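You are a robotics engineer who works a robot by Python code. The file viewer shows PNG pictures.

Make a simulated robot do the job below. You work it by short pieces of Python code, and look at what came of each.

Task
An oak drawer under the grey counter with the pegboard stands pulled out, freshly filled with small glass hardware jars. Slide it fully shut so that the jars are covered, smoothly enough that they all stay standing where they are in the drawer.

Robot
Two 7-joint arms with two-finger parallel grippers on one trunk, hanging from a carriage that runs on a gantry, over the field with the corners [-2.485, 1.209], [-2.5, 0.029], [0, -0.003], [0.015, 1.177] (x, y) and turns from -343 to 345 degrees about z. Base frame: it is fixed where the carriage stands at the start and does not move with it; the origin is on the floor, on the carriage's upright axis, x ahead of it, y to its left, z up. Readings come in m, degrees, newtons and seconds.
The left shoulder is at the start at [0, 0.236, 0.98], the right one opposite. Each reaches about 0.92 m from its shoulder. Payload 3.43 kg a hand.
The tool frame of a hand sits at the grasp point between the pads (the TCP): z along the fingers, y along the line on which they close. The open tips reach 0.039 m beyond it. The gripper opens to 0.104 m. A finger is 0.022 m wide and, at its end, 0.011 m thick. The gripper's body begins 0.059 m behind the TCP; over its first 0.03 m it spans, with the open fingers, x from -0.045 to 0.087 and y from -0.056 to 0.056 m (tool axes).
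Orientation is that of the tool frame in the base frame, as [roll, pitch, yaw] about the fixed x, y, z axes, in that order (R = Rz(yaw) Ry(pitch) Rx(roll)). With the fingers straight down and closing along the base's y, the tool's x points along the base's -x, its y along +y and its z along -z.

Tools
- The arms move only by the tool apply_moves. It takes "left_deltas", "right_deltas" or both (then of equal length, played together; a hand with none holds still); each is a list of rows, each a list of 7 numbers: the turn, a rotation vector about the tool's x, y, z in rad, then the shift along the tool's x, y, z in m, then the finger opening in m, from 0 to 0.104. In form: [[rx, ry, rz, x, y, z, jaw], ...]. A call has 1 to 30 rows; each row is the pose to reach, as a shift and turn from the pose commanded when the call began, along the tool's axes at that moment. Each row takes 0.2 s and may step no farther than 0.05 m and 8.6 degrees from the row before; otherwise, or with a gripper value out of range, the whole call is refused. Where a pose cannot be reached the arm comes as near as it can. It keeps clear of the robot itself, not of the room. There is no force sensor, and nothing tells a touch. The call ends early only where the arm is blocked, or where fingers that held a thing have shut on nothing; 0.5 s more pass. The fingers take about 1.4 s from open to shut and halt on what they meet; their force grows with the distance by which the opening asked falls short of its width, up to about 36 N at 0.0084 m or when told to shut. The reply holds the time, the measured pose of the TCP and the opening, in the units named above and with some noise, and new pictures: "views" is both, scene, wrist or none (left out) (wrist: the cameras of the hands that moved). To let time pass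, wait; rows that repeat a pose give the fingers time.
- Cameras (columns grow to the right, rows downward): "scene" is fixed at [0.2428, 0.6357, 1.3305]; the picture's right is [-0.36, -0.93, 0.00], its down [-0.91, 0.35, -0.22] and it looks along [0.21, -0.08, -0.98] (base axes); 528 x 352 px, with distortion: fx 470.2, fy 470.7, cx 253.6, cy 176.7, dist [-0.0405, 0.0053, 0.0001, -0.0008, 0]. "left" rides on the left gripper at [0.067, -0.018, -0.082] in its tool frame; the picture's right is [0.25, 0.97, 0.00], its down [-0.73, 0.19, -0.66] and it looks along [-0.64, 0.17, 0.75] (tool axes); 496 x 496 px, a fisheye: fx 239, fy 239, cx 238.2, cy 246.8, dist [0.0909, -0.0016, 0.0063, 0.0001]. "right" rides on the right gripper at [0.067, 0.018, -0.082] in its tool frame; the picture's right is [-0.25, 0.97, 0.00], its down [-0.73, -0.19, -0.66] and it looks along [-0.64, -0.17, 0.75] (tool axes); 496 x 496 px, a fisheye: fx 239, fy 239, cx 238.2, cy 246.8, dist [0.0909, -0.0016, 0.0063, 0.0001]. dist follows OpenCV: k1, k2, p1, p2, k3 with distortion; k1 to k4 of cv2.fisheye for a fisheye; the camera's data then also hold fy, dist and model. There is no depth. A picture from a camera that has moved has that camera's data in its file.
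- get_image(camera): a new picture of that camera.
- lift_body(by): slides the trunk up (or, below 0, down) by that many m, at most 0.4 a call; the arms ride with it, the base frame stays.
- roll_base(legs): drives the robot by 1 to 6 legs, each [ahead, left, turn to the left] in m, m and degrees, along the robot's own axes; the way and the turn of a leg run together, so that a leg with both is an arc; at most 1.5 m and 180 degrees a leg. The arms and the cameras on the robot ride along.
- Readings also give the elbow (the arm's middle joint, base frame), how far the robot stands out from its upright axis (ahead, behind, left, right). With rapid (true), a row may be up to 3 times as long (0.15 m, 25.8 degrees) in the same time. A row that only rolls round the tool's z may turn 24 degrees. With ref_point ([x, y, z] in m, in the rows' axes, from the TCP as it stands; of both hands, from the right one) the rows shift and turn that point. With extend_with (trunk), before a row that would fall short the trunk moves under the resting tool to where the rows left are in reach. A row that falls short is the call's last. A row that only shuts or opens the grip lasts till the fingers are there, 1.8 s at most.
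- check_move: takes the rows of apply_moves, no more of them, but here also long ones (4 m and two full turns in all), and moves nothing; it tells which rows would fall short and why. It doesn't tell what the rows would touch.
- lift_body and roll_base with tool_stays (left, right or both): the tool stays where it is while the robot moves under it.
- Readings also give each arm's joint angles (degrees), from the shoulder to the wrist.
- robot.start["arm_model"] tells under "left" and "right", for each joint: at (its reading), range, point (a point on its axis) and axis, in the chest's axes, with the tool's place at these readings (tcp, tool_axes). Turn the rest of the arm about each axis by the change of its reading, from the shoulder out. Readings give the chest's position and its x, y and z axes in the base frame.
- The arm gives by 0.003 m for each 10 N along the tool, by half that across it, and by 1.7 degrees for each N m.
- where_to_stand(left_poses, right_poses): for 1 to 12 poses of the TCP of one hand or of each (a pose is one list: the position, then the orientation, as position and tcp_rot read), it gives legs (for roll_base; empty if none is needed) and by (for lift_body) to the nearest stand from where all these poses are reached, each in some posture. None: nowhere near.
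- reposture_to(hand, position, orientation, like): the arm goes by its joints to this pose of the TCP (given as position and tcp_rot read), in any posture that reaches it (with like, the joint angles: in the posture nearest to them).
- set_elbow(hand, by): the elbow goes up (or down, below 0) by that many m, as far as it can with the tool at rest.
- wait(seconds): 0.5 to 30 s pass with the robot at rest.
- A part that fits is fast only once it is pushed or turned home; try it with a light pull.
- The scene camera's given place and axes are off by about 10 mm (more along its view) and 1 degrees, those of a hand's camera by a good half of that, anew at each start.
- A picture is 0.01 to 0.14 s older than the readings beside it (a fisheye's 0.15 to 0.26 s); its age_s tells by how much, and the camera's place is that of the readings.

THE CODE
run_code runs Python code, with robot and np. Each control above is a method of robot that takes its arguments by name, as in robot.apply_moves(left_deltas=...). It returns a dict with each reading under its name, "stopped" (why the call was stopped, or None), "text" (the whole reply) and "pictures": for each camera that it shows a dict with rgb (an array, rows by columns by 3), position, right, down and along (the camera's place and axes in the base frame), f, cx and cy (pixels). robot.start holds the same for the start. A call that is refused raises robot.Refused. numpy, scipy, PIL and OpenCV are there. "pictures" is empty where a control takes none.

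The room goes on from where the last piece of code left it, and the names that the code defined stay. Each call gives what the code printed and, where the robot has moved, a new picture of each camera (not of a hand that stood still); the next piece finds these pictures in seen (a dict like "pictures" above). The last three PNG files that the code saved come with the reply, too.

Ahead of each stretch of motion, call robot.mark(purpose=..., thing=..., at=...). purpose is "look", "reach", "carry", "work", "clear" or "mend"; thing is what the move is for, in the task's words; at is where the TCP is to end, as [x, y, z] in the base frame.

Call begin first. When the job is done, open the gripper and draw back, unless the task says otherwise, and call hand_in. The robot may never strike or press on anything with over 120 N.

Request:
begin()

```text
The code runs in /workdir/runs/start0.
time_s: 0.0
left_position: [0.3273, 0.4418, 0.6197]
left_tcp_rot: [180.0, 0.0, 180.0]
left_grip_width: 0.104
left_joint angles: [32.2, -34.4, 65.2, 81.4, 120.9, 146.6, 88.8]
left_elbow: [0.018, 0.2483, 0.725]
right_position: [0.4769, 0.0244, 0.6411]
right_tcp_rot: [180.0, 0.0, -180.0]
right_grip_width: 0.104
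right_joint angles: [-28.8, 31.7, -4.9, 90.8, 107.6, 162.0, 136.4]
right_elbow: [0.1673, -0.1443, 0.7135]
trunk travel left (down, up): [-0.233, 0.407]
robot x, y, heading: [0.0017, -0.0012, -0.1]
stands out: [0.539, 0.167, 0.508, 0.332]
chest position: [-0.0008, 0.0011, 0.9793]
chest axes: [[1.0, 0.0, 0.0], [0.0, 1.0, 0.0], [0.0, 0.0, 1.0]]
at 0 s; pictures: scene, right, left
```

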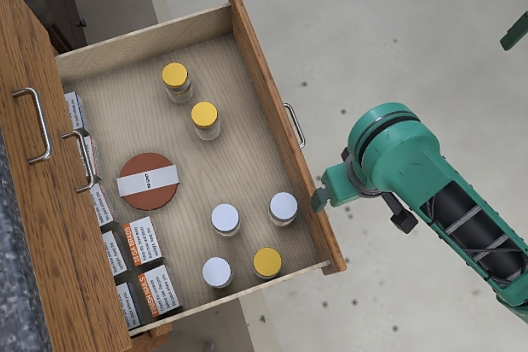

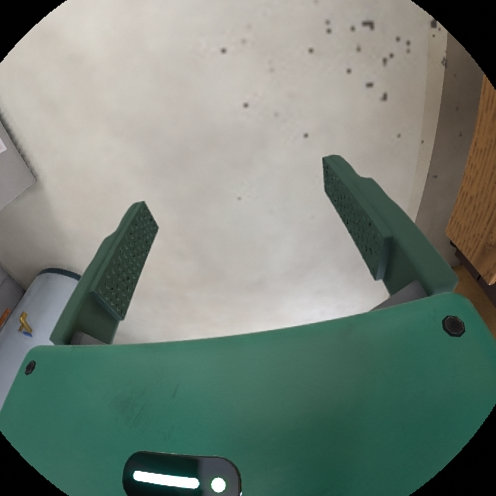

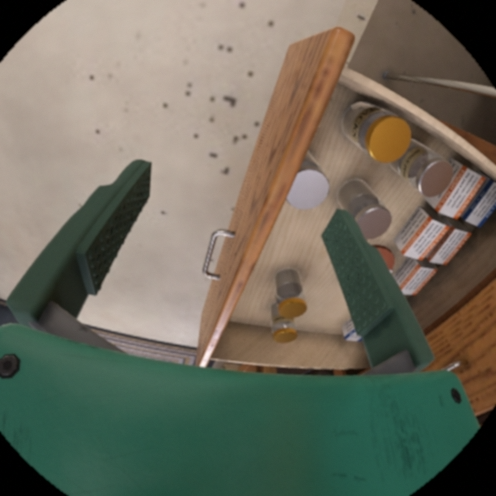

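```python
from PIL import Image
import cv2, json
print(robot.start.keys())
P0=robot.start['pictures']
for k,p in P0.items():
    print(k,{a:(b if a!='rgb' else b.shape) for a,b in p.items()})
    Image.fromarray(p['rgb']).resize((p['rgb'].shape[1]*3,p['rgb'].shape[0]*3),Image.BICUBIC).save(k+'0.png')
print(robot.start['arm_model'])
```

```text
dict_keys(['stopped', 'text', 'time_s', 'left_position', 'left_tcp_rot', 'left_grip_width', 'left_joint angles', 'left_elbow', 'right_position', 'right_tcp_rot', 'right_grip_width', 'right_joint angles', 'right_elbow', 'trunk travel left (down, up)', 'robot x, y, heading', 'stands out', 'chest position', 'chest axes', 'pictures', 'arm_model'])
scene {'position': array([0.2428, 0.6357, 1.3305]), 'right': array([-0.3567, -0.9342,  0.    ]), 'down': array([-0.9112,  0.3479, -0.2208]), 'along': array([ 0.2063, -0.0788, -0.9753]), 'f': 470.2, 'cx': 253.6, 'cy': 176.7, 'fy': 470.7, 'dist': array([-0.0405,  0.0053,  0.0001, -0.0008,  0.    ]), 'model': 'radial', 'age_s': 0.123, 'rgb': (352, 528, 3)}
right {'position': array([0.4083, 0.0432, 0.7237]), 'right': array([2.530e-01, 9.675e-01, 9.000e-04]), 'down': array([ 0.7293, -0.1913,  0.6569]), 'along': array([ 0.6357, -0.1656, -0.754 ]), 'f': 239.0, 'cx': 238.2, 'cy': 246.8, 'fy': 239.0, 'dist': array([ 0.0909, -0.0016,  0.0063,  0.0001]), 'model': 'fisheye', 'age_s': 0.19, 'rgb': (496, 496, 3)}
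left {'position': array([0.2594, 0.4235, 0.6998]), 'right': array([-2.533e-01,  9.674e-01, -3.000e-04]), 'down': array([0.7296, 0.1913, 0.6565]), 'along': array([ 0.6352,  0.1661, -0.7543]), 'f': 239.0, 'cx': 238.2, 'cy': 246.8, 'fy': 239.0, 'dist': array([ 0.0909, -0.0016,  0.0063,  0.0001]), 'model': 'fisheye', 'age_s': 0.215, 'rgb': (496, 496, 3)}
{'left': {'at': [32.16, -34.45, 65.17, 81.36, 120.95, 146.61, 88.79], 'range': [[-107.0, 107.0], [-66.0, 124.0], [-26.0, 95.0], [2.0, 147.0], [-164.0, 164.0], [-164.0, 164.0], [-172.0, 172.0]], 'point': [[0.0, 0.2359, 0.1028], [0.0, 0.2359, 0.0], [-0.0774, 0.1872, -0.1333], [0.0198, 0.2484, -0.2532], [0.1263, 0.3153, -0.2426], [0.3272, 0.4416, -0.1464], [0.3272, 0.4416, -0.2164]], 'axis': [[0.0, 0.0, 1.0], [0.5323, -0.8466, 0.0], [0.5323, -0.8466, 0.0], [0.5323, -0.8466, 0.0], [-0.7845, -0.4933, -0.3759], [-0.8657, -0.0183, 0.5002], [0.0, 0.0001, 1.0]], 'slides': [False, False, False, False, False, False, False], 'tcp': [0.3272, 0.4416, -0.3609], 'tool_axes': [[-1.0, -0.0001, 0.0], [-0.0001, 1.0, -0.0001], [0.0, -0.0001, -1.0]]}, 'right': {'at': [-28.8, 31.66, -4.86, 90.78, 107.56, 162.0, 136.36], 'range': [[-107.0, 107.0], [-66.0, 124.0], [-26.0, 95.0], [2.0, 147.0], [-164.0, 164.0], [-164.0, 164.0], [-172.0, 172.0]], 'point': [[0.0, -0.2359, 0.1028], [0.0, -0.2359, 0.0], [0.0744, -0.195, -0.1376], [0.1676, -0.1438, -0.265], [0.2764, -0.084, -0.2425], [0.4754, 0.0254, -0.1239], [0.4754, 0.0254, -0.1939]], 'axis': [[0.0, 0.0, -1.0], [0.4817, -0.8763, 0.0], [0.4817, -0.8763, 0.0], [0.4817, -0.8763, 0.0], [0.7768, 0.4269, 0.463], [0.5976, 0.6266, -0.5002], [0.0001, -0.0001, -1.0]], 'slides': [False, False, False, False, False, False, False], 'tcp': [0.4754, 0.0254, -0.3384], 'tool_axes': [[-1.0, 0.0, -0.0001], [0.0, 1.0, -0.0001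], [0.0001, -0.0001, -1.0]]}}
at 0 s; pictures: scene0.png, right0.png, left0.png
```

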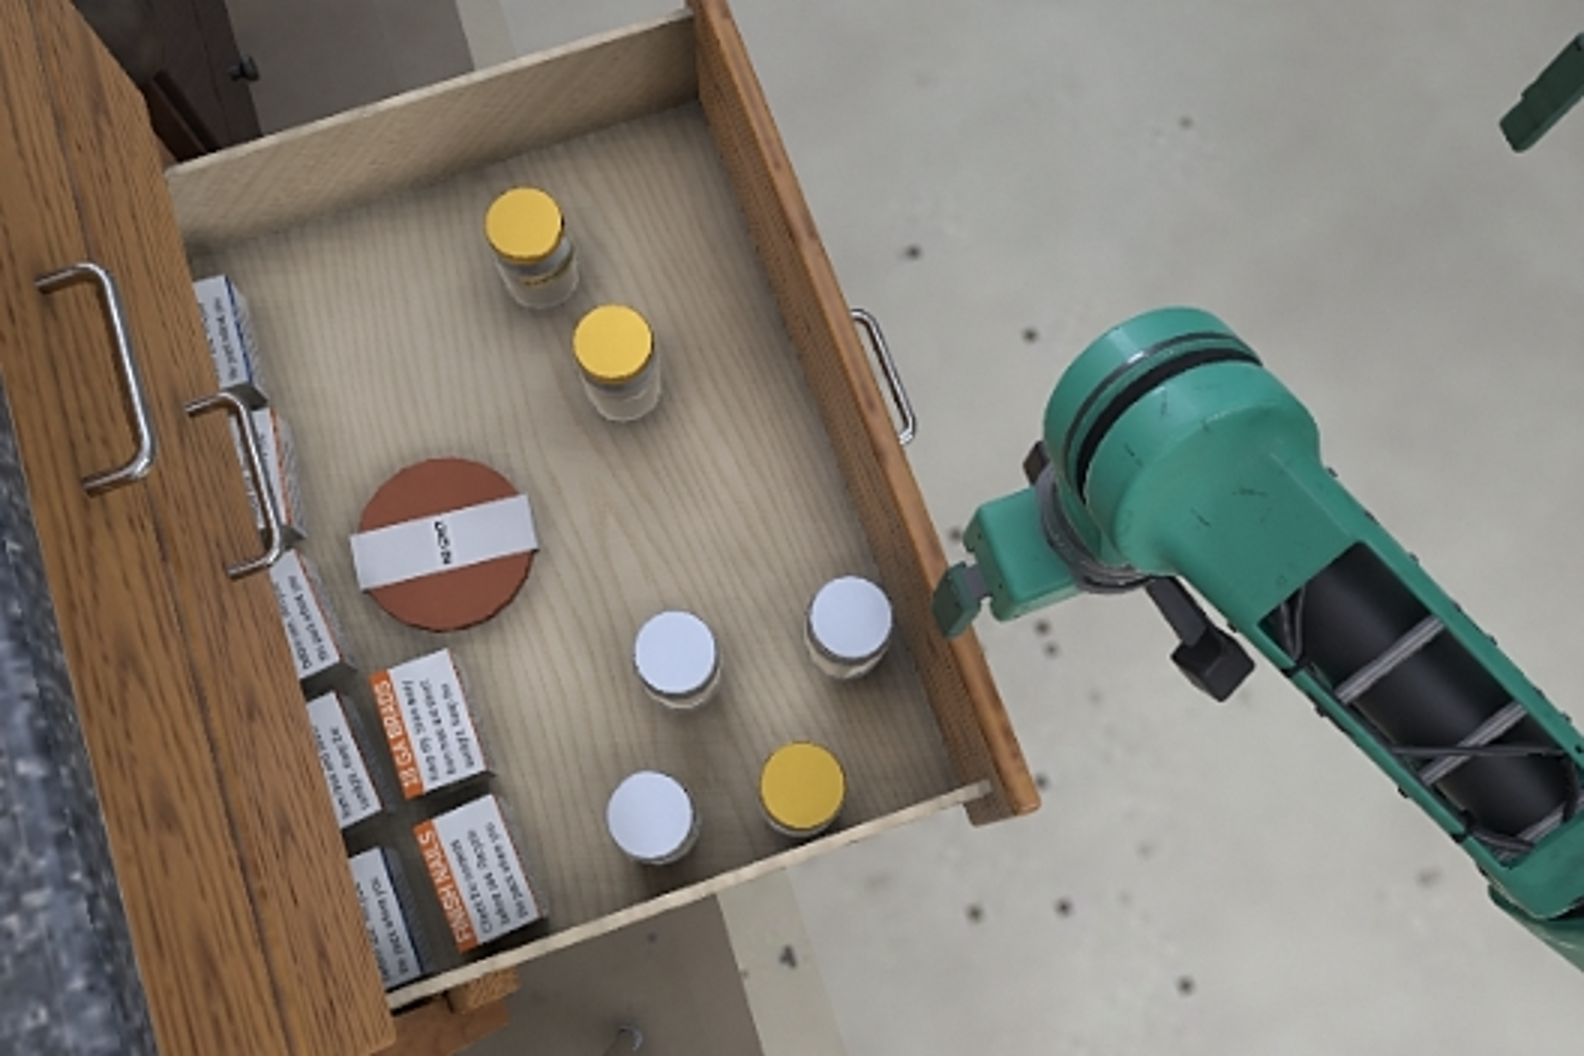

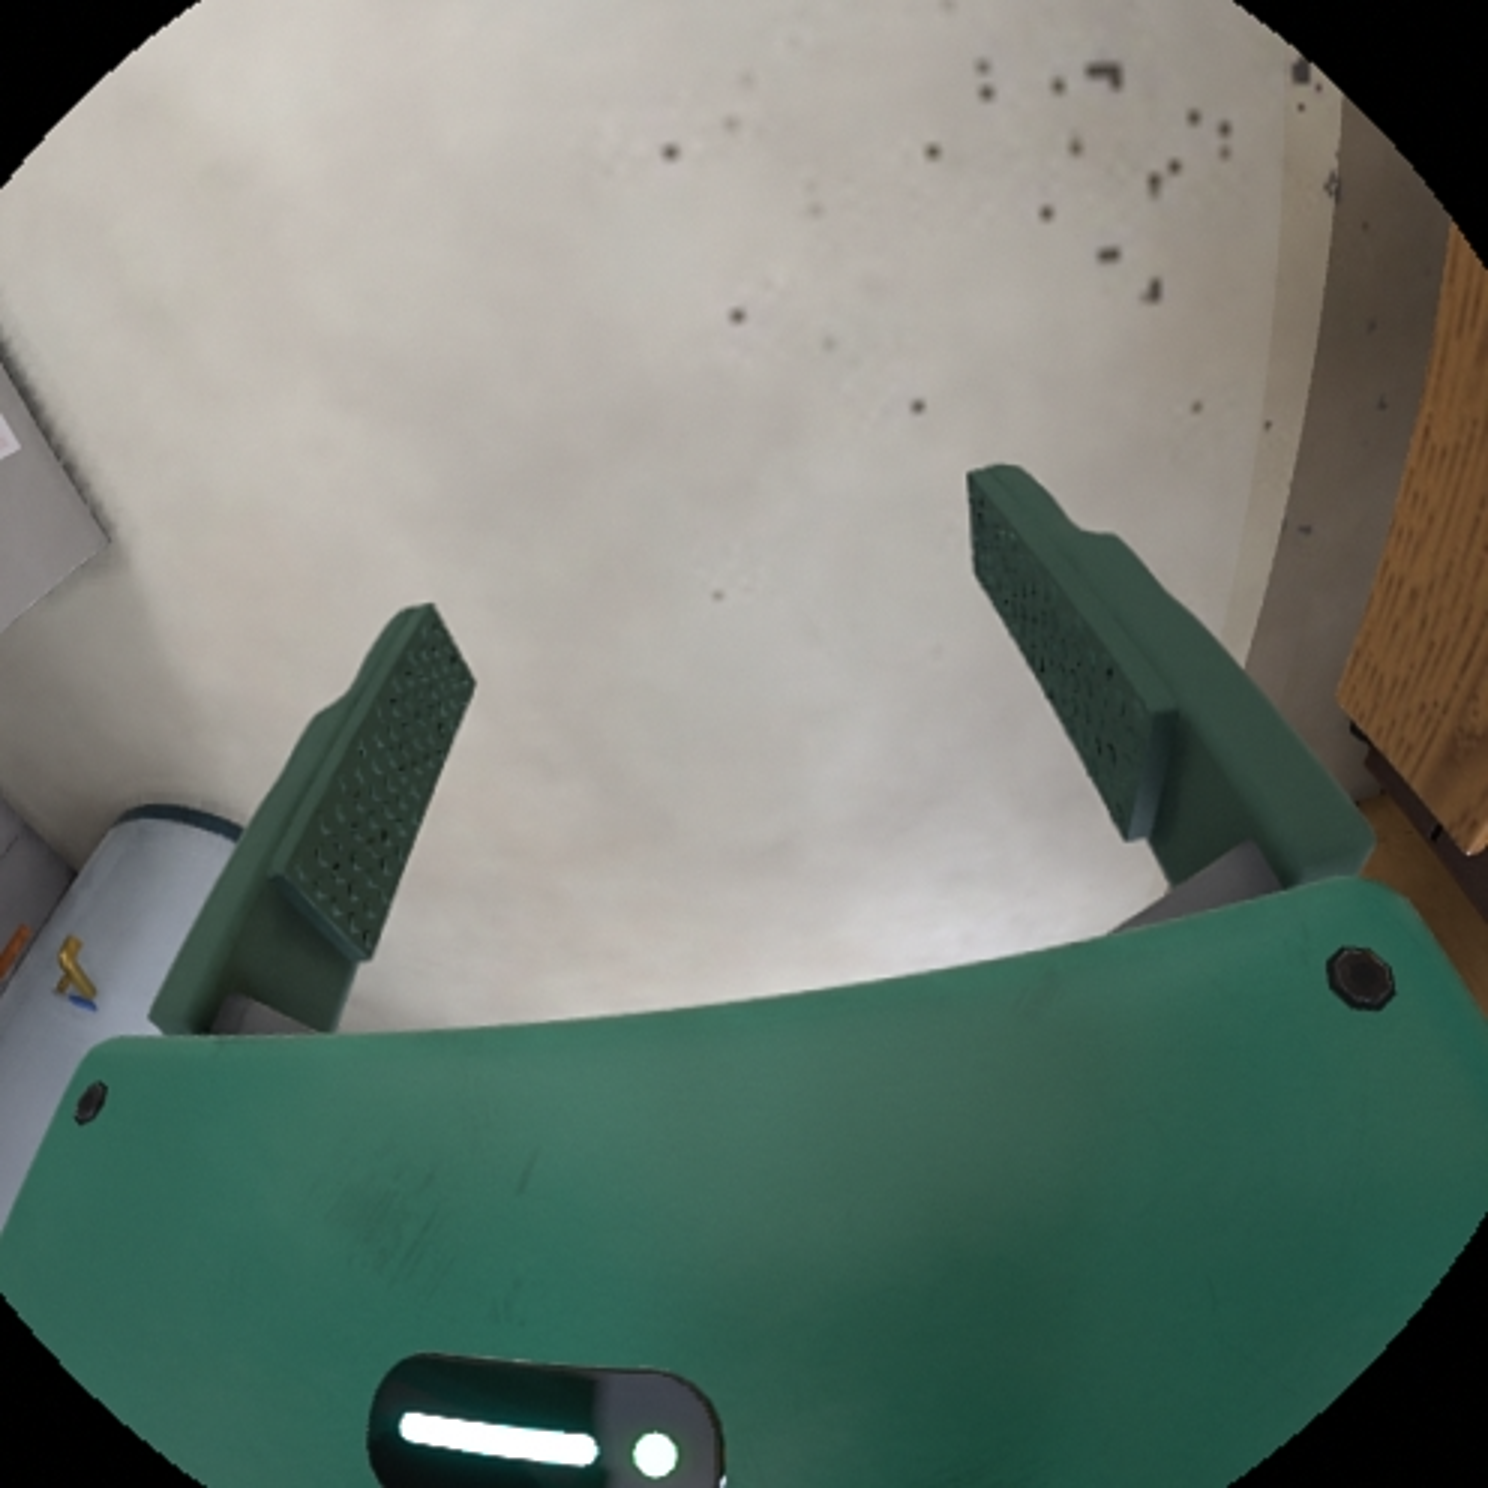

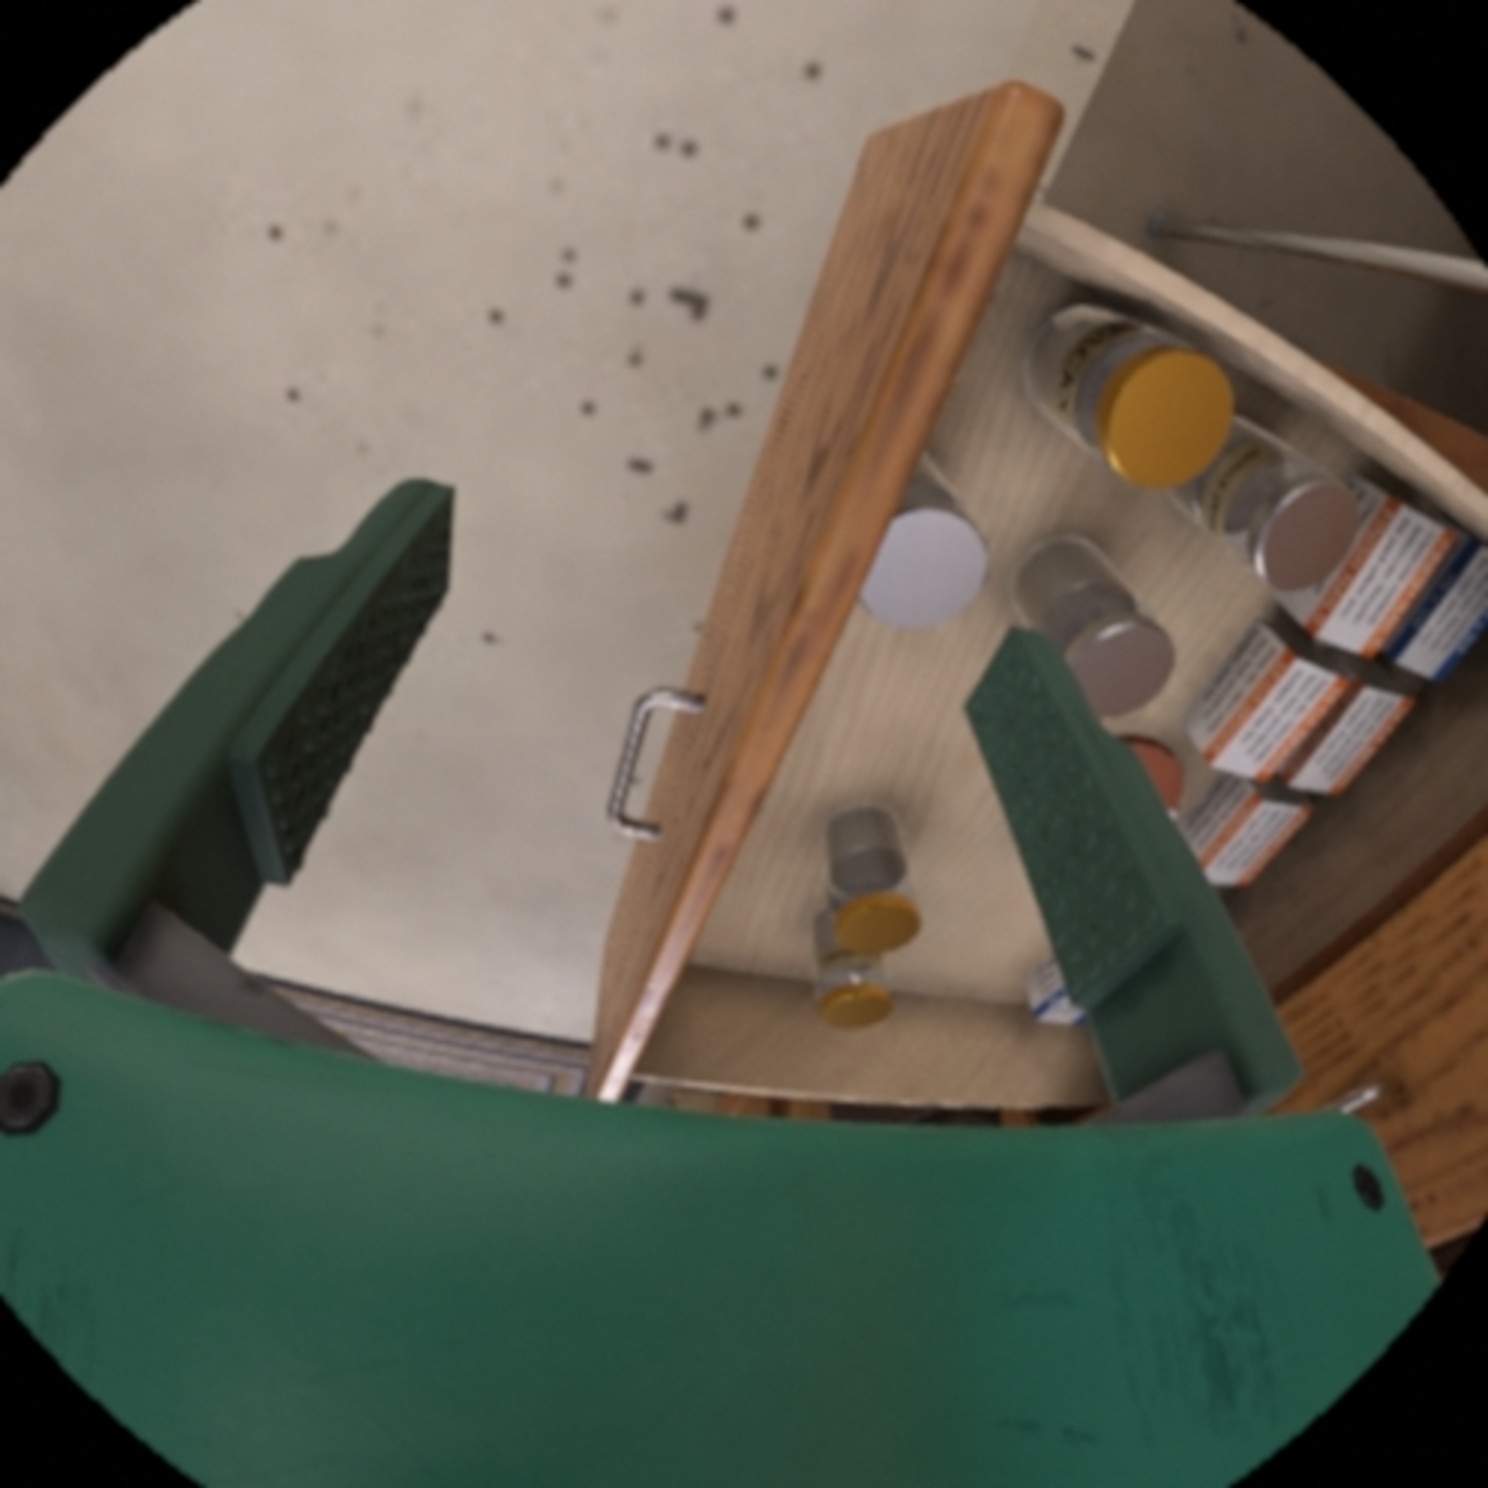

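```python
def K(p): return np.array([[p['f'],0,p['cx']],[0,p['fy'],p['cy']],[0,0,1.]])
def ray(p,uv):
    pt=np.array(uv,float).reshape(1,1,2)
    if p['model']=='fisheye':
        x=(pt[0,0,0]-p['cx'])/p['f']; y=(pt[0,0,1]-p['cy'])/p['fy']
        td=np.hypot(x,y); k=p['dist']; th=td
        for i in range(30):
            f=th*(1+k[0]*th**2+k[1]*th**4+k[2]*th**6+k[3]*th**8)-td
            df=1+3*k[0]*th**2+5*k[1]*th**4+7*k[2]*th**6+9*k[3]*th**8
            th-=f/df
        d=np.array([np.sin(th)*x/td,np.sin(th)*y/td,np.cos(th)])
    else:
        n=cv2.undistortPoints(pt,K(p),np.array(p['dist']))[0,0]; d=np.array([n[0],n[1],1])
    v=d[0]*p['right']+d[1]*p['down']+d[2]*p['along']
    return np.array(p['position']),v/np.linalg.norm(v)
def proj(p,X):
    X=np.atleast_2d(X)-p['position']
    c=np.stack([X@p['right'],X@p['down'],X@p['along']],1)
    if p['model']=='fisheye':
        r=np.hypot(c[:,0],c[:,1]); th=np.arctan2(r,c[:,2]); k=p['dist']
        td=th*(1+k[0]*th**2+k[1]*th**4+k[2]*th**6+k[3]*th**8)
        return np.stack([p['cx']+p['f']*td*c[:,0]/r,p['cy']+p['fy']*td*c[:,1]/r],1)
    return cv2.projectPoints(c,np.zeros(3),np.zeros(3),K(p),np.array(p['dist']))[0][:,0]
def tri(*rs):
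    A=np.zeros((3,3));b=np.zeros(3)
    for o,d in rs:
        M=np.eye(3)-np.outer(d,d);A+=M;b+=M@o
    X=np.linalg.solve(A,b)
    return X,[np.linalg.norm(np.cross(X-o,d)) for o,d in rs]
def up(uv,s=3): return ((uv[0]+.5)/s-.5,(uv[1]+.5)/s-.5)
def onplane(r,ax,v):
    o,d=r; return o+d*(v-o[ax])/d[ax]
np.set_printoptions(precision=4,suppress=True)
S=P0['scene'];L=P0['left'];Rr=P0['right']
pairs={'front top outer near':((1040,806),(1012,82)),
'lid yellow near':((803,785),(1168,418)),
'lid white front':((851,617),(920,567)),
'lid white mid':((676,653),(1120,667)),
'lid white back':((651,815),(1308,537)),
'lid y2':((613,343),(878,925)),
'lid y3':((524,225),(855,1007)),
'handle near bend':((908,432),(648,700)),
'handle far bend':((868,318),(617,822)),
'side top near':((985,788),(1030,222)),
'side top far':((690,12),(632,1078)),
'floor a':((1064,907),(662,142)),
'floor b':((787,957),(1083,52)),
'floor foot':((625,1040),(1155,228)),
}
for k,(a,b) in pairs.items():
    print(k,*tri(ray(S,up(a)),ray(L,up(b))))
```

```text
front top outer near [0.21   0.4789 0.5122] [np.float64(0.0013087864399424058), np.float64(0.001308786439942442)]
lid yellow near [0.2717 0.5981 0.4536] [np.float64(0.0014070224090377362), np.float64(0.0014070224090376943)]
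lid white front [0.358  0.5315 0.455 ] [np.float64(0.001759737231959518), np.float64(0.001759737231959513)]
lid white mid [0.3757 0.6423 0.4545] [np.float64(0.00141261917874804), np.float64(0.001412619178748107)]
lid white back [0.2878 0.6911 0.4566] [np.float64(0.0014523457495653287), np.float64(0.0014523457495653077)]
lid y2 [0.5819 0.6103 0.455 ] [np.float64(0.0011350588094625228), np.float64(0.001135058809462266)]
lid y3 [0.6825 0.638  0.4547] [np.float64(0.0011776448224006502), np.float64(0.001177644822400546)]
handle near bend [0.4613 0.4469 0.4379] [np.float64(0.0029413101452830668), np.float64(0.0029413101452830607)]
handle far bend [0.5417 0.4447 0.4442] [np.float64(0.001160358378610804), np.float64(0.0011603583786107456)]
side top near [0.2334 0.5018 0.4949] [np.float64(0.004231328336142004), np.float64(0.00423132833614195)]
side top far [0.7686 0.4896 0.4903] [np.float64(0.004193125041413488), np.float64(0.004193125041413346)]
floor a [0.1829 0.4203 0.2998] [np.float64(0.061337300507896285), np.float64(0.06133730050789628)]
floor b [0.1305 0.6243 0.2119] [np.float64(0.03763066860199206), np.float64(0.0376306686019921)]
floor foot [ 0.1345  0.8112 -0.0028] [np.float64(0.0043716793818858474), np.float64(0.0043716793818857685)]
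at 0 s; pictures: none, as the robot has not moved
```

```python
def crop(p,box,s,name):
    im=Image.fromarray(p['rgb']).crop(box); im=im.resize((im.width*s,im.height*s),Image.LANCZOS); im.save(name)
for nm,uv,z in [('front outer near',(1040,806),.512),('front inner near',(1014,815),.512),('front outer far',(724,0),.512),('front outer mid',(900,445),.512),('front inner far',(700,0),.512),
 ('side near at face',(390,1000),.493),('side near at front',(985,788),.493),('side far at face',(168,175),.493),('side far at front',(690,12),.493),
 ('upper drawer lower edge near',(395,1043),.515),('upper lower mid',(300,680),.515),('upper lower mid2',(195,283),.515),('upper lower far',(143,95),.515)]:
    print(nm,onplane(ray(S,up(uv)),2,z))
for y in (0.85,0.86,0.87):
  for nm,uv in [('h2 far root',(190,409)),('h2 near root',(233,572)),('h1 far root',(40,286)),('h1 near root',(88,488)),('gap',(185,650)),('counter',(80,700))]:
    print(y,nm,onplane(ray(S,up(uv)),1,y))
crop(S,(0,200,200,352),7,'a.png');crop(S,(0,0,200,200),6,'b.png');crop(L,(180,200,280,300),10,'c.png')
```

```text
front outer near [0.2088 0.4784 0.512 ]
front inner near [0.2095 0.4942 0.512 ]
front outer far [0.7573 0.4656 0.512 ]
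front outer mid [0.4359 0.4726 0.512 ]
front inner far [0.7629 0.4803 0.512 ]
side near at face [0.2398 0.8634 0.493 ]
side near at front [0.2292 0.5008 0.493 ]
side far at face [0.7801 0.8446 0.493 ]
side far at front [0.7689 0.486  0.493 ]
upper drawer lower edge near [0.2172 0.8619 0.515 ]
upper lower mid [0.4282 0.8522 0.515 ]
upper lower mid2 [0.6886 0.8426 0.515 ]
upper lower far [0.8267 0.8396 0.515 ]
0.85 h2 far root [0.5826 0.85   0.5768]
0.85 h2 near root [0.4805 0.85   0.5876]
0.85 h1 far root [0.5867 0.85   0.7457]
0.85 h1 near root [0.4843 0.85   0.7545]
0.85 gap [0.4193 0.85   0.6946]
0.85 counter [0.3811 0.85   0.8176]
0.86 h2 far root [0.5984 0.86   0.5417]
0.86 h2 near root [0.4916 0.86   0.553 ]
0.86 h1 far root [0.6027 0.86   0.7184]
0.86 h1 near root [0.4956 0.86   0.7276]
0.86 gap [0.4275 0.86   0.6649]
0.86 counter [0.3876 0.86   0.7937]
0.87 h2 far root [0.6143 0.87   0.5065]
0.87 h2 near root [0.5027 0.87   0.5183]
0.87 h1 far root [0.6188 0.87   0.6911]
0.87 h1 near root [0.5069 0.87   0.7007]
0.87 gap [0.4357 0.87   0.6352]
0.87 counter [0.394  0.87   0.7698]
at 0 s; pictures: a.png, b.png, c.png
```

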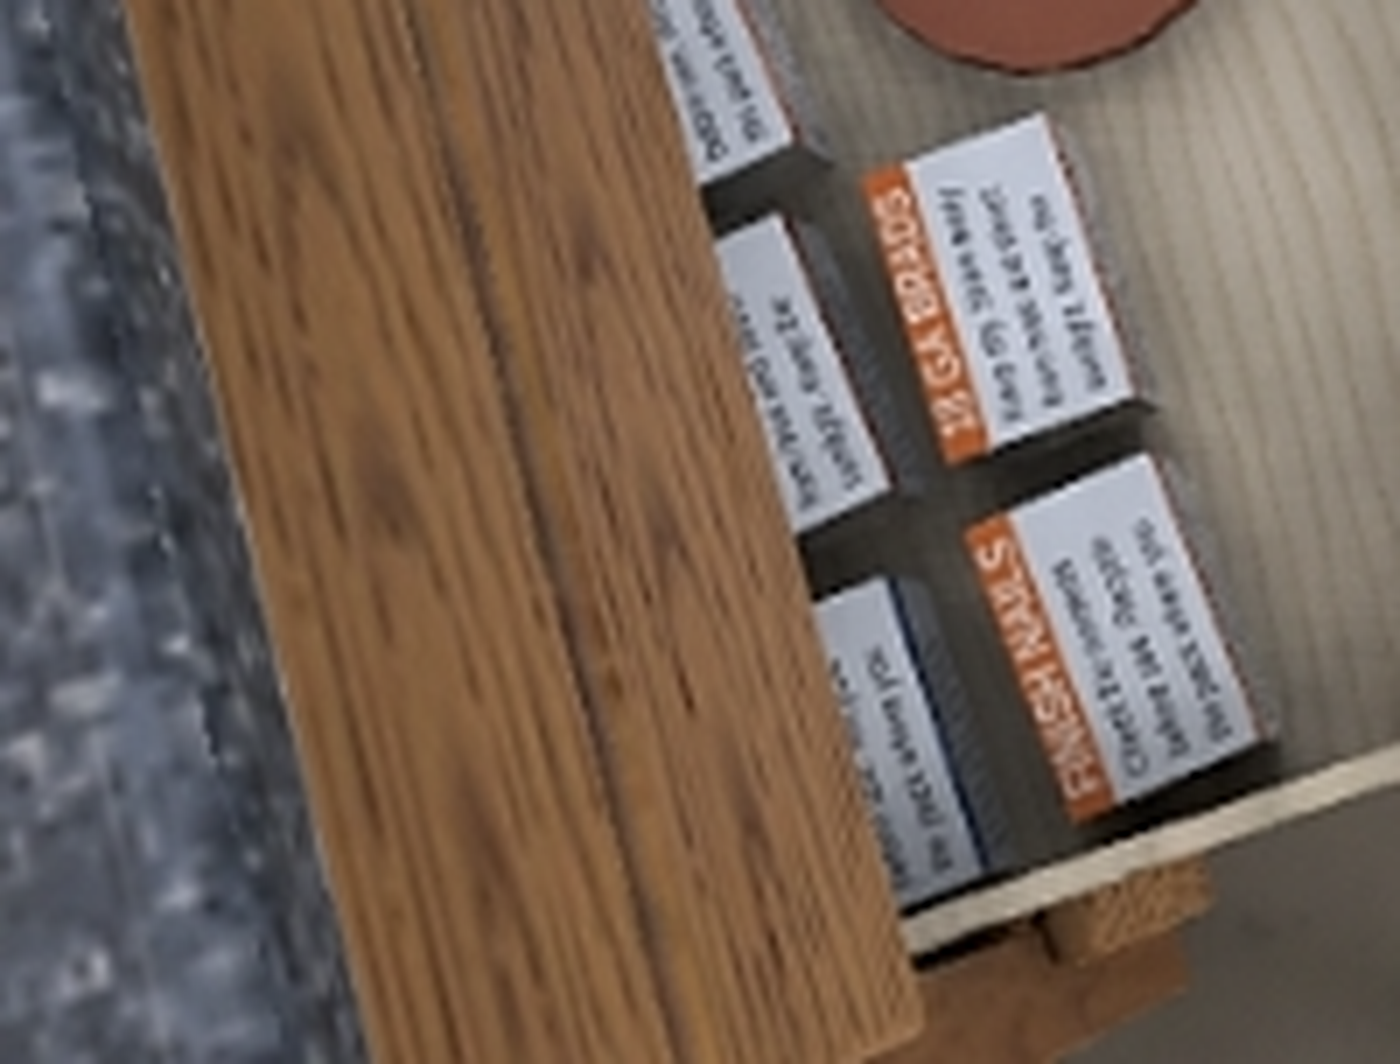

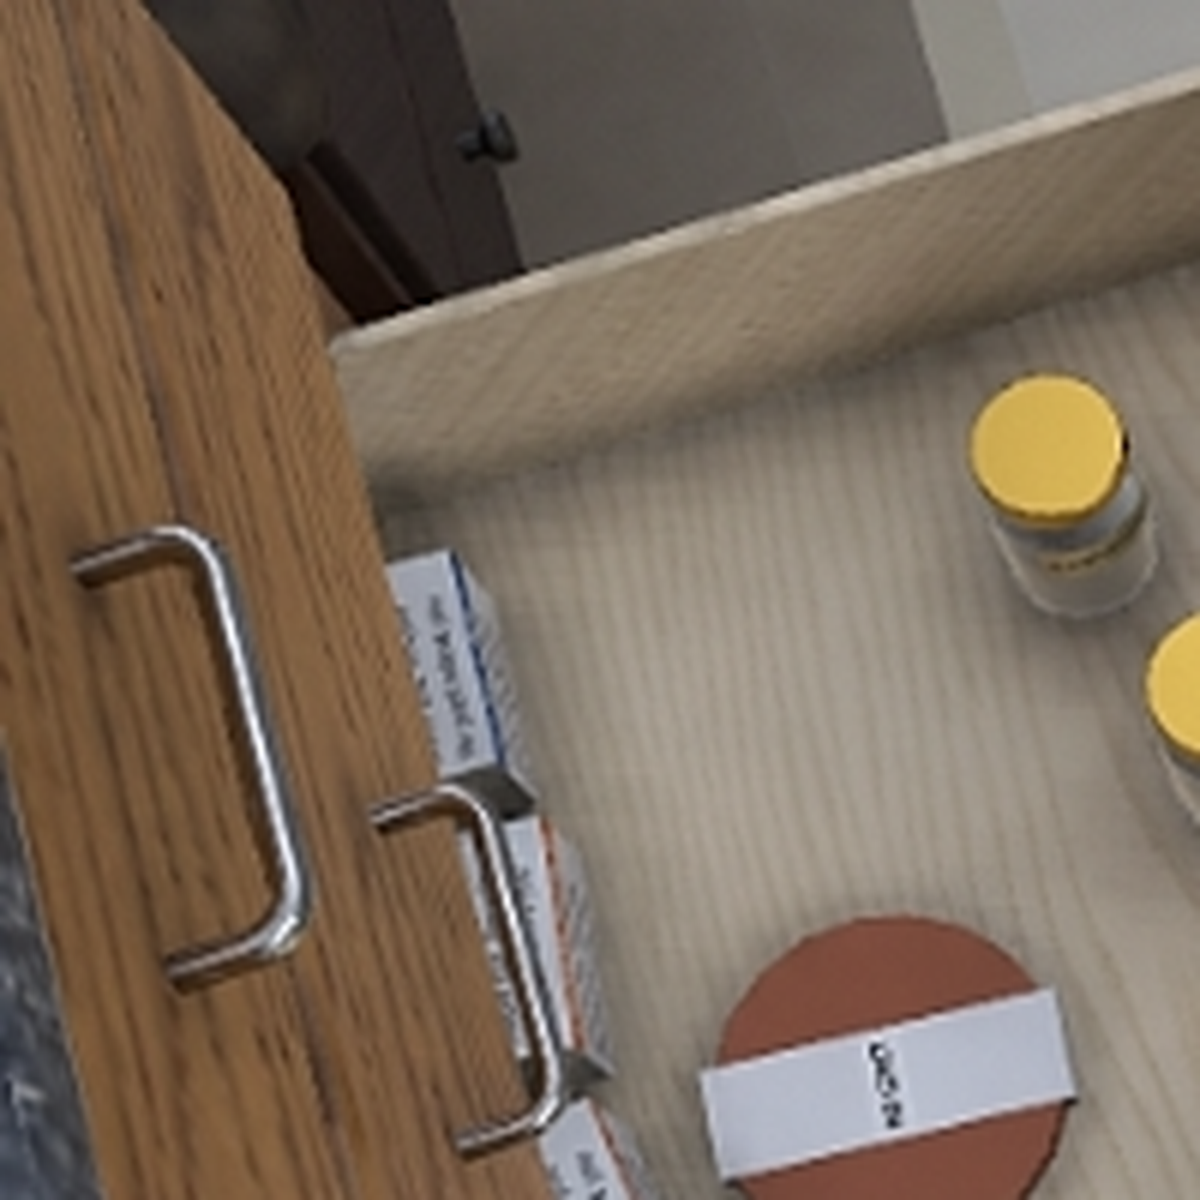

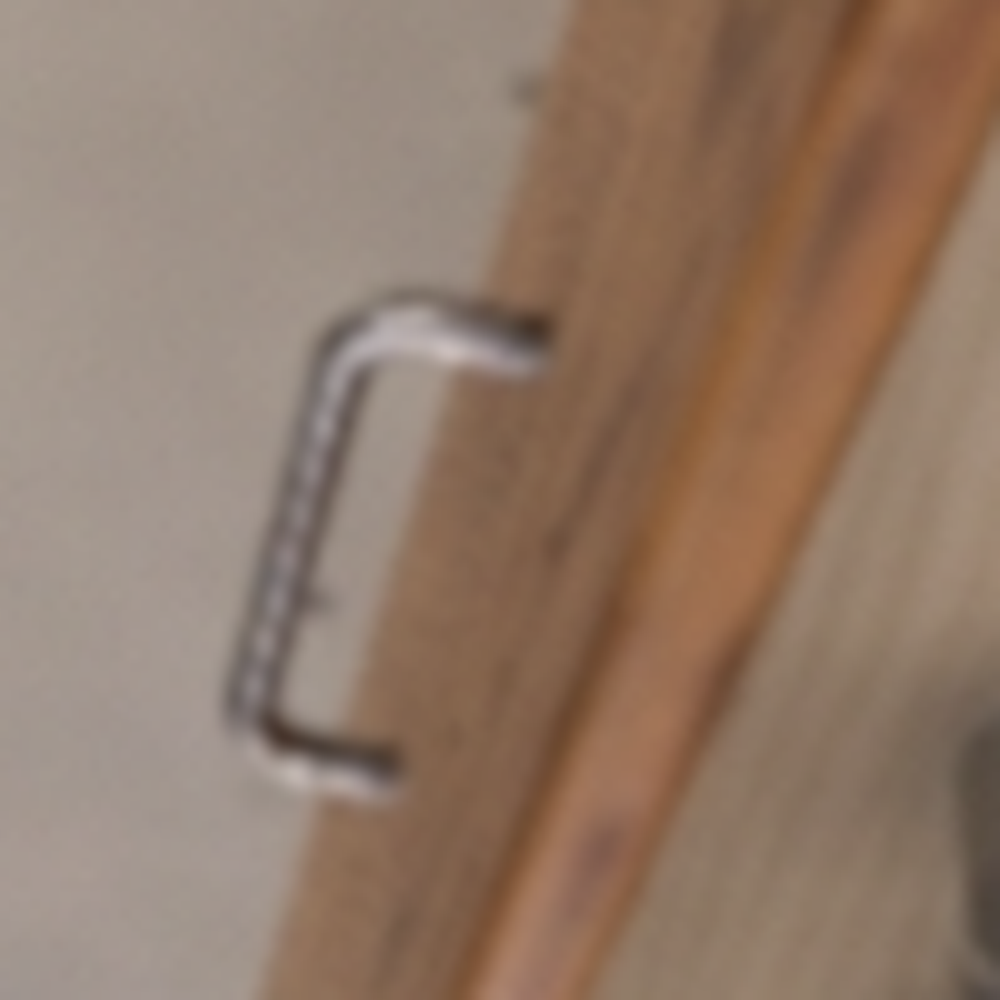

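```python
from scipy.spatial.transform import Rotation as Rot, Slerp
def Rm(rpy): return Rot.from_euler('xyz',rpy,degrees=True)
def rows_from(p0,R0,poses):
    return [list((R0.inv()*R).as_rotvec())+list(R0.inv().apply(np.array(p)-p0))+[j] for p,R,j in poses]
p0=np.array(robot.start['left_position']);R0=Rm(robot.start['left_tcp_rot'])
# slide direction from the left camera: front's top outer edge
e=[onplane(ray(L,up(uv)),2,.512) for uv in [(1062,115),(920,455),(765,790),(620,1095)]]
print(np.array(e), np.degrees(np.arctan2(e[-1][1]-e[0][1],e[-1][0]-e[0][0])))
sl=np.array([np.sin(np.radians(1.2)),np.cos(np.radians(1.2)),0])
for tilt,yaw in [(60,-20),(55,-15),(60,0),(55,-25)]:
    R1=Rot.from_euler('z',yaw,degrees=True)*Rot.from_euler('x',tilt,degrees=True)*R0
    d=R1.apply([0,0,1])
    tip=np.array([0.395,0.45,0.468])
    poses=[(tip-0.039*d+sl*s,R1,0.0) for s in np.linspace(0,0.41,9)]
    r=robot.check_move(left_deltas=rows_from(p0,R0,poses))
    print(tilt,yaw,R1.as_euler('xyz',degrees=True),r['text'])
```

```text
[[0.2132 0.4934 0.512 ]
 [0.3046 0.4922 0.512 ]
 [0.436  0.4886 0.512 ]
 [0.7448 0.4829 0.512 ]] -1.1408523219778526
60 -20 [120.   0. 160.] every row is in reach
55 -15 [125.  -0. 165.] every row is in reach
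60 0 [120.   0. 180.] every row is in reach
55 -25 [125.   0. 155.] every row is in reach
at 0 s; pictures: scene
```

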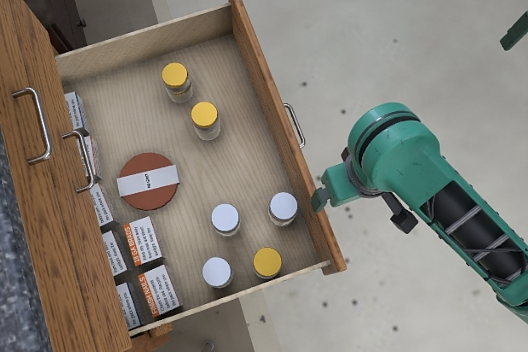

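```python
AM=robot.start['arm_model']['left'];chest=np.array(robot.start['chest position'])
def fk(q):
    R=np.eye(3);t=np.zeros(3);pts=[];axs=[]
    for i in range(7):
        a=np.array(AM['axis'][i]);p=np.array(AM['point'][i])
        pts.append(R@p+t+chest);axs.append(R@a)
        Ri=Rot.from_rotvec(a/np.linalg.norm(a)*np.radians(q[i]-AM['at'][i])).as_matrix()
        t=t+R@(p-Ri@p);R=R@Ri
    return R@np.array(AM['tcp'])+t+chest,Rot.from_matrix(R@np.array(AM['tool_axes']).T),np.array(pts),np.array(axs)
def ik(q,p,R):
    q=np.array(q,float);rg=np.array(AM['range'])
    for _ in range(100):
        pp,RR,pts,axs=fk(q)
        e=np.r_[p-pp,0.3*(R*RR.inv()).as_rotvec()]
        J=np.vstack([np.cross(axs,pp-pts).T,0.3*axs.T])
        q=np.clip(q+np.degrees(J.T@np.linalg.solve(J@J.T+1e-4*np.eye(6),e)),rg[:,0],rg[:,1])
    return q,np.linalg.norm(e),np.linalg.svd(J)[1][-1]
R1=Rot.from_euler('z',-15,degrees=True)*Rot.from_euler('x',57,degrees=True)*R0
tip0=p0+R0.apply([0,0,.039]);tip1=np.array([0.400,0.447,0.465])
N=16;app=[]
sm=lambda u:u*u*(3-2*u)
for i in range(1,N+1):
    s=sm(i/N)
    c1=tip0+np.array([0.02,-0.03,0.0]);c2=tip1+np.array([-0.005,-0.04,0.02])
    tip=(1-s)**3*tip0+3*s*(1-s)**2*c1+3*s*s*(1-s)*c2+s**3*tip1
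    R=Slerp([0,1],Rot.concatenate([R0,R1]))(s)
    app.append((tip-R.apply([0,0,.039]),R,max(0,0.104*(1-i/8))))
q=AM['at']
for i,(p,R,j) in enumerate(app):
    q,e,sv=ik(q,p,R); jl=min(.104,max(0,0.104*(1-(i+1-3)/8)))
    print(i,q.round(0),round(e,4),round(sv,3),'upper tip',p+R.apply([0,jl/2+.011,.039]),'wrist',fk(q)[2][5].round(2))
for s in np.linspace(0.05,.4,8):
    q,e,sv=ik(q,app[-1][0]+sl*s,R1);print(q.round(0),round(e,4),round(sv,3),fk(q)[2][3].round(2),fk(q)[2][5].round(2))
print(robot.check_move(left_deltas=rows_from(p0,R0,app+[(app[-1][0]+sl*s,R1,0) for s in np.linspace(.04,.4,10)]))['text'])
```

```text
0 [ 31. -35.  65.  82. 121. 146.  89.] 0.0 0.084 upper tip [0.3282 0.5038 0.5814] wrist [0.33 0.44 0.83]
1 [ 30. -35.  64.  84. 121. 144.  91.] 0.0 0.086 upper tip [0.3307 0.501  0.5829] wrist [0.33 0.43 0.83]
2 [ 28. -35.  62.  86. 121. 141.  94.] 0.0 0.088 upper tip [0.3348 0.4969 0.5841] wrist [0.33 0.41 0.83]
3 [ 25. -36.  60.  89. 120. 137.  99.] 0.0 0.092 upper tip [0.3405 0.4854 0.5831] wrist [0.33 0.39 0.82]
4 [ 21. -36.  57.  91. 120. 132. 104.] 0.0 0.096 upper tip [0.3474 0.4739 0.5788] wrist [0.34 0.37 0.81]
5 [ 17. -36.  53.  93. 119. 126. 109.] 0.0 0.102 upper tip [0.3553 0.4628 0.5708] wrist [0.34 0.34 0.8 ]
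6 [ 14. -35.  50.  93. 118. 120. 115.] 0.0 0.107 upper tip [0.3638 0.4529 0.5593] wrist [0.34 0.32 0.78]
7 [ 10. -35.  47.  92. 116. 114. 121.] 0.0 0.113 upper tip [0.3723 0.4448 0.5449] wrist [0.35 0.3  0.75]
8 [  7. -34.  43.  91. 114. 108. 127.] 0.0 0.118 upper tip [0.3801 0.4389 0.5288] wrist [0.35 0.28 0.73]
9 [  5. -32.  41.  89. 111. 103. 133.] 0.0 0.122 upper tip [0.3868 0.4353 0.5123] wrist [0.35 0.27 0.7 ]
10 [  3. -31.  38.  87. 108.  98. 138.] 0.0 0.125 upper tip [0.3919 0.434  0.4966] wrist [0.35 0.26 0.67]
11 [  2. -30.  36.  85. 105.  94. 142.] 0.0 0.127 upper tip [0.3963 0.4386 0.4875] wrist [0.35 0.25 0.65]
12 [  1. -29.  34.  83. 102.  92. 146.] 0.0 0.128 upper tip [0.3991 0.4437 0.481 ] wrist [0.35 0.24 0.63]
13 [  1. -28.  33.  81.  99.  89. 148.] 0.0 0.128 upper tip [0.4007 0.4483 0.4769] wrist [0.35 0.24 0.61]
14 [  1. -28.  32.  80.  98.  88. 150.] 0.0 0.128 upper tip [0.4014 0.4516 0.4749] wrist [0.35 0.24 0.61]
15 [  1. -27.  32.  80.  97.  88. 150.] 0.0 0.128 upper tip [0.4016 0.4528 0.4742] wrist [0.34 0.24 0.6 ]
[  9. -26.  31.  80. 101.  79. 149.] 0.0 0.127 [-0.02  0.23  0.68] [0.35 0.29 0.6 ]
[ 17. -24.  31.  78. 105.  71. 146.] 0.0 0.122 [-0.01  0.23  0.68] [0.35 0.34 0.6 ]
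[ 24. -20.  30.  75. 110.  64. 144.] 0.0 0.114 [0.01 0.24 0.67] [0.35 0.39 0.6 ]
[ 30. -15.  29.  70. 114.  58. 141.] 0.0 0.106 [0.03 0.25 0.68] [0.35 0.44 0.6 ]
[ 36.  -9.  28.  65. 118.  53. 138.] 0.0 0.097 [0.05 0.27 0.68] [0.35 0.49 0.6 ]
[ 41.  -2.  27.  58. 122.  48. 136.] 0.0 0.089 [0.07 0.3  0.69] [0.35 0.54 0.6 ]
[ 45.   7.  24.  50. 124.  42. 135.] 0.0 0.079 [0.09 0.33 0.7 ] [0.35 0.59 0.6 ]
[ 49.  18.  19.  41. 126.  37. 136.] 0.0 0.066 [0.12 0.37 0.72] [0.35 0.64 0.6 ]
every row is in reach
at 0 s; pictures: scene
```

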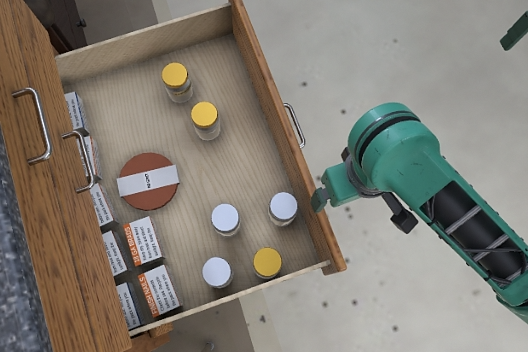

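```python
robot.mark(purpose="reach",thing="oak drawer",at=[float(v) for v in app[-1][0]])
r=robot.apply_moves(left_deltas=rows_from(p0,R0,app),views='both')
print(r['text'])
pc,Rc=app[-1][0],R1
P1=r['pictures']
for k,p in P1.items():
    Image.fromarray(p['rgb']).resize((p['rgb'].shape[1]*3,p['rgb'].shape[0]*3),Image.BICUBIC).save(k+'1.png')
print(pc,Rc.as_euler('xyz',degrees=True))
```

```text
time_s: 3.6
left_position: [0.3918, 0.4165, 0.4866]
left_tcp_rot: [123.1, -0.2, 164.8]
left_grip_width: 0.0001
left_joint angles: [1.0, -27.1, 30.8, 80.9, 97.4, 87.5, 150.0]
left_elbow: [-0.0268, 0.2328, 0.6772]
right_position: [0.4771, 0.0243, 0.6412]
right_tcp_rot: [180.0, 0.0, -180.0]
right_grip_width: 0.104
right_joint angles: [-28.8, 31.7, -4.9, 90.8, 107.6, 162.0, 136.4]
right_elbow: [0.1673, -0.1443, 0.7135]
left joints allow a turn about the tool's z of: [340.0, -20.0]
trunk travel left (down, up): [-0.233, 0.407]
robot x, y, heading: [0.0017, -0.0012, -0.1]
stands out: [0.539, 0.145, 0.44, 0.332]
chest position: [-0.0006, 0.0011, 0.9793]
chest axes: [[1.0, 0.0, 0.0001], [0.0, 1.0, 0.0], [-0.0001, 0.0, 1.0]]
[0.3915 0.4154 0.4862] [123.  -0. 165.]
at 4 s; pictures: scene, left, scene1.png, left1.png
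```

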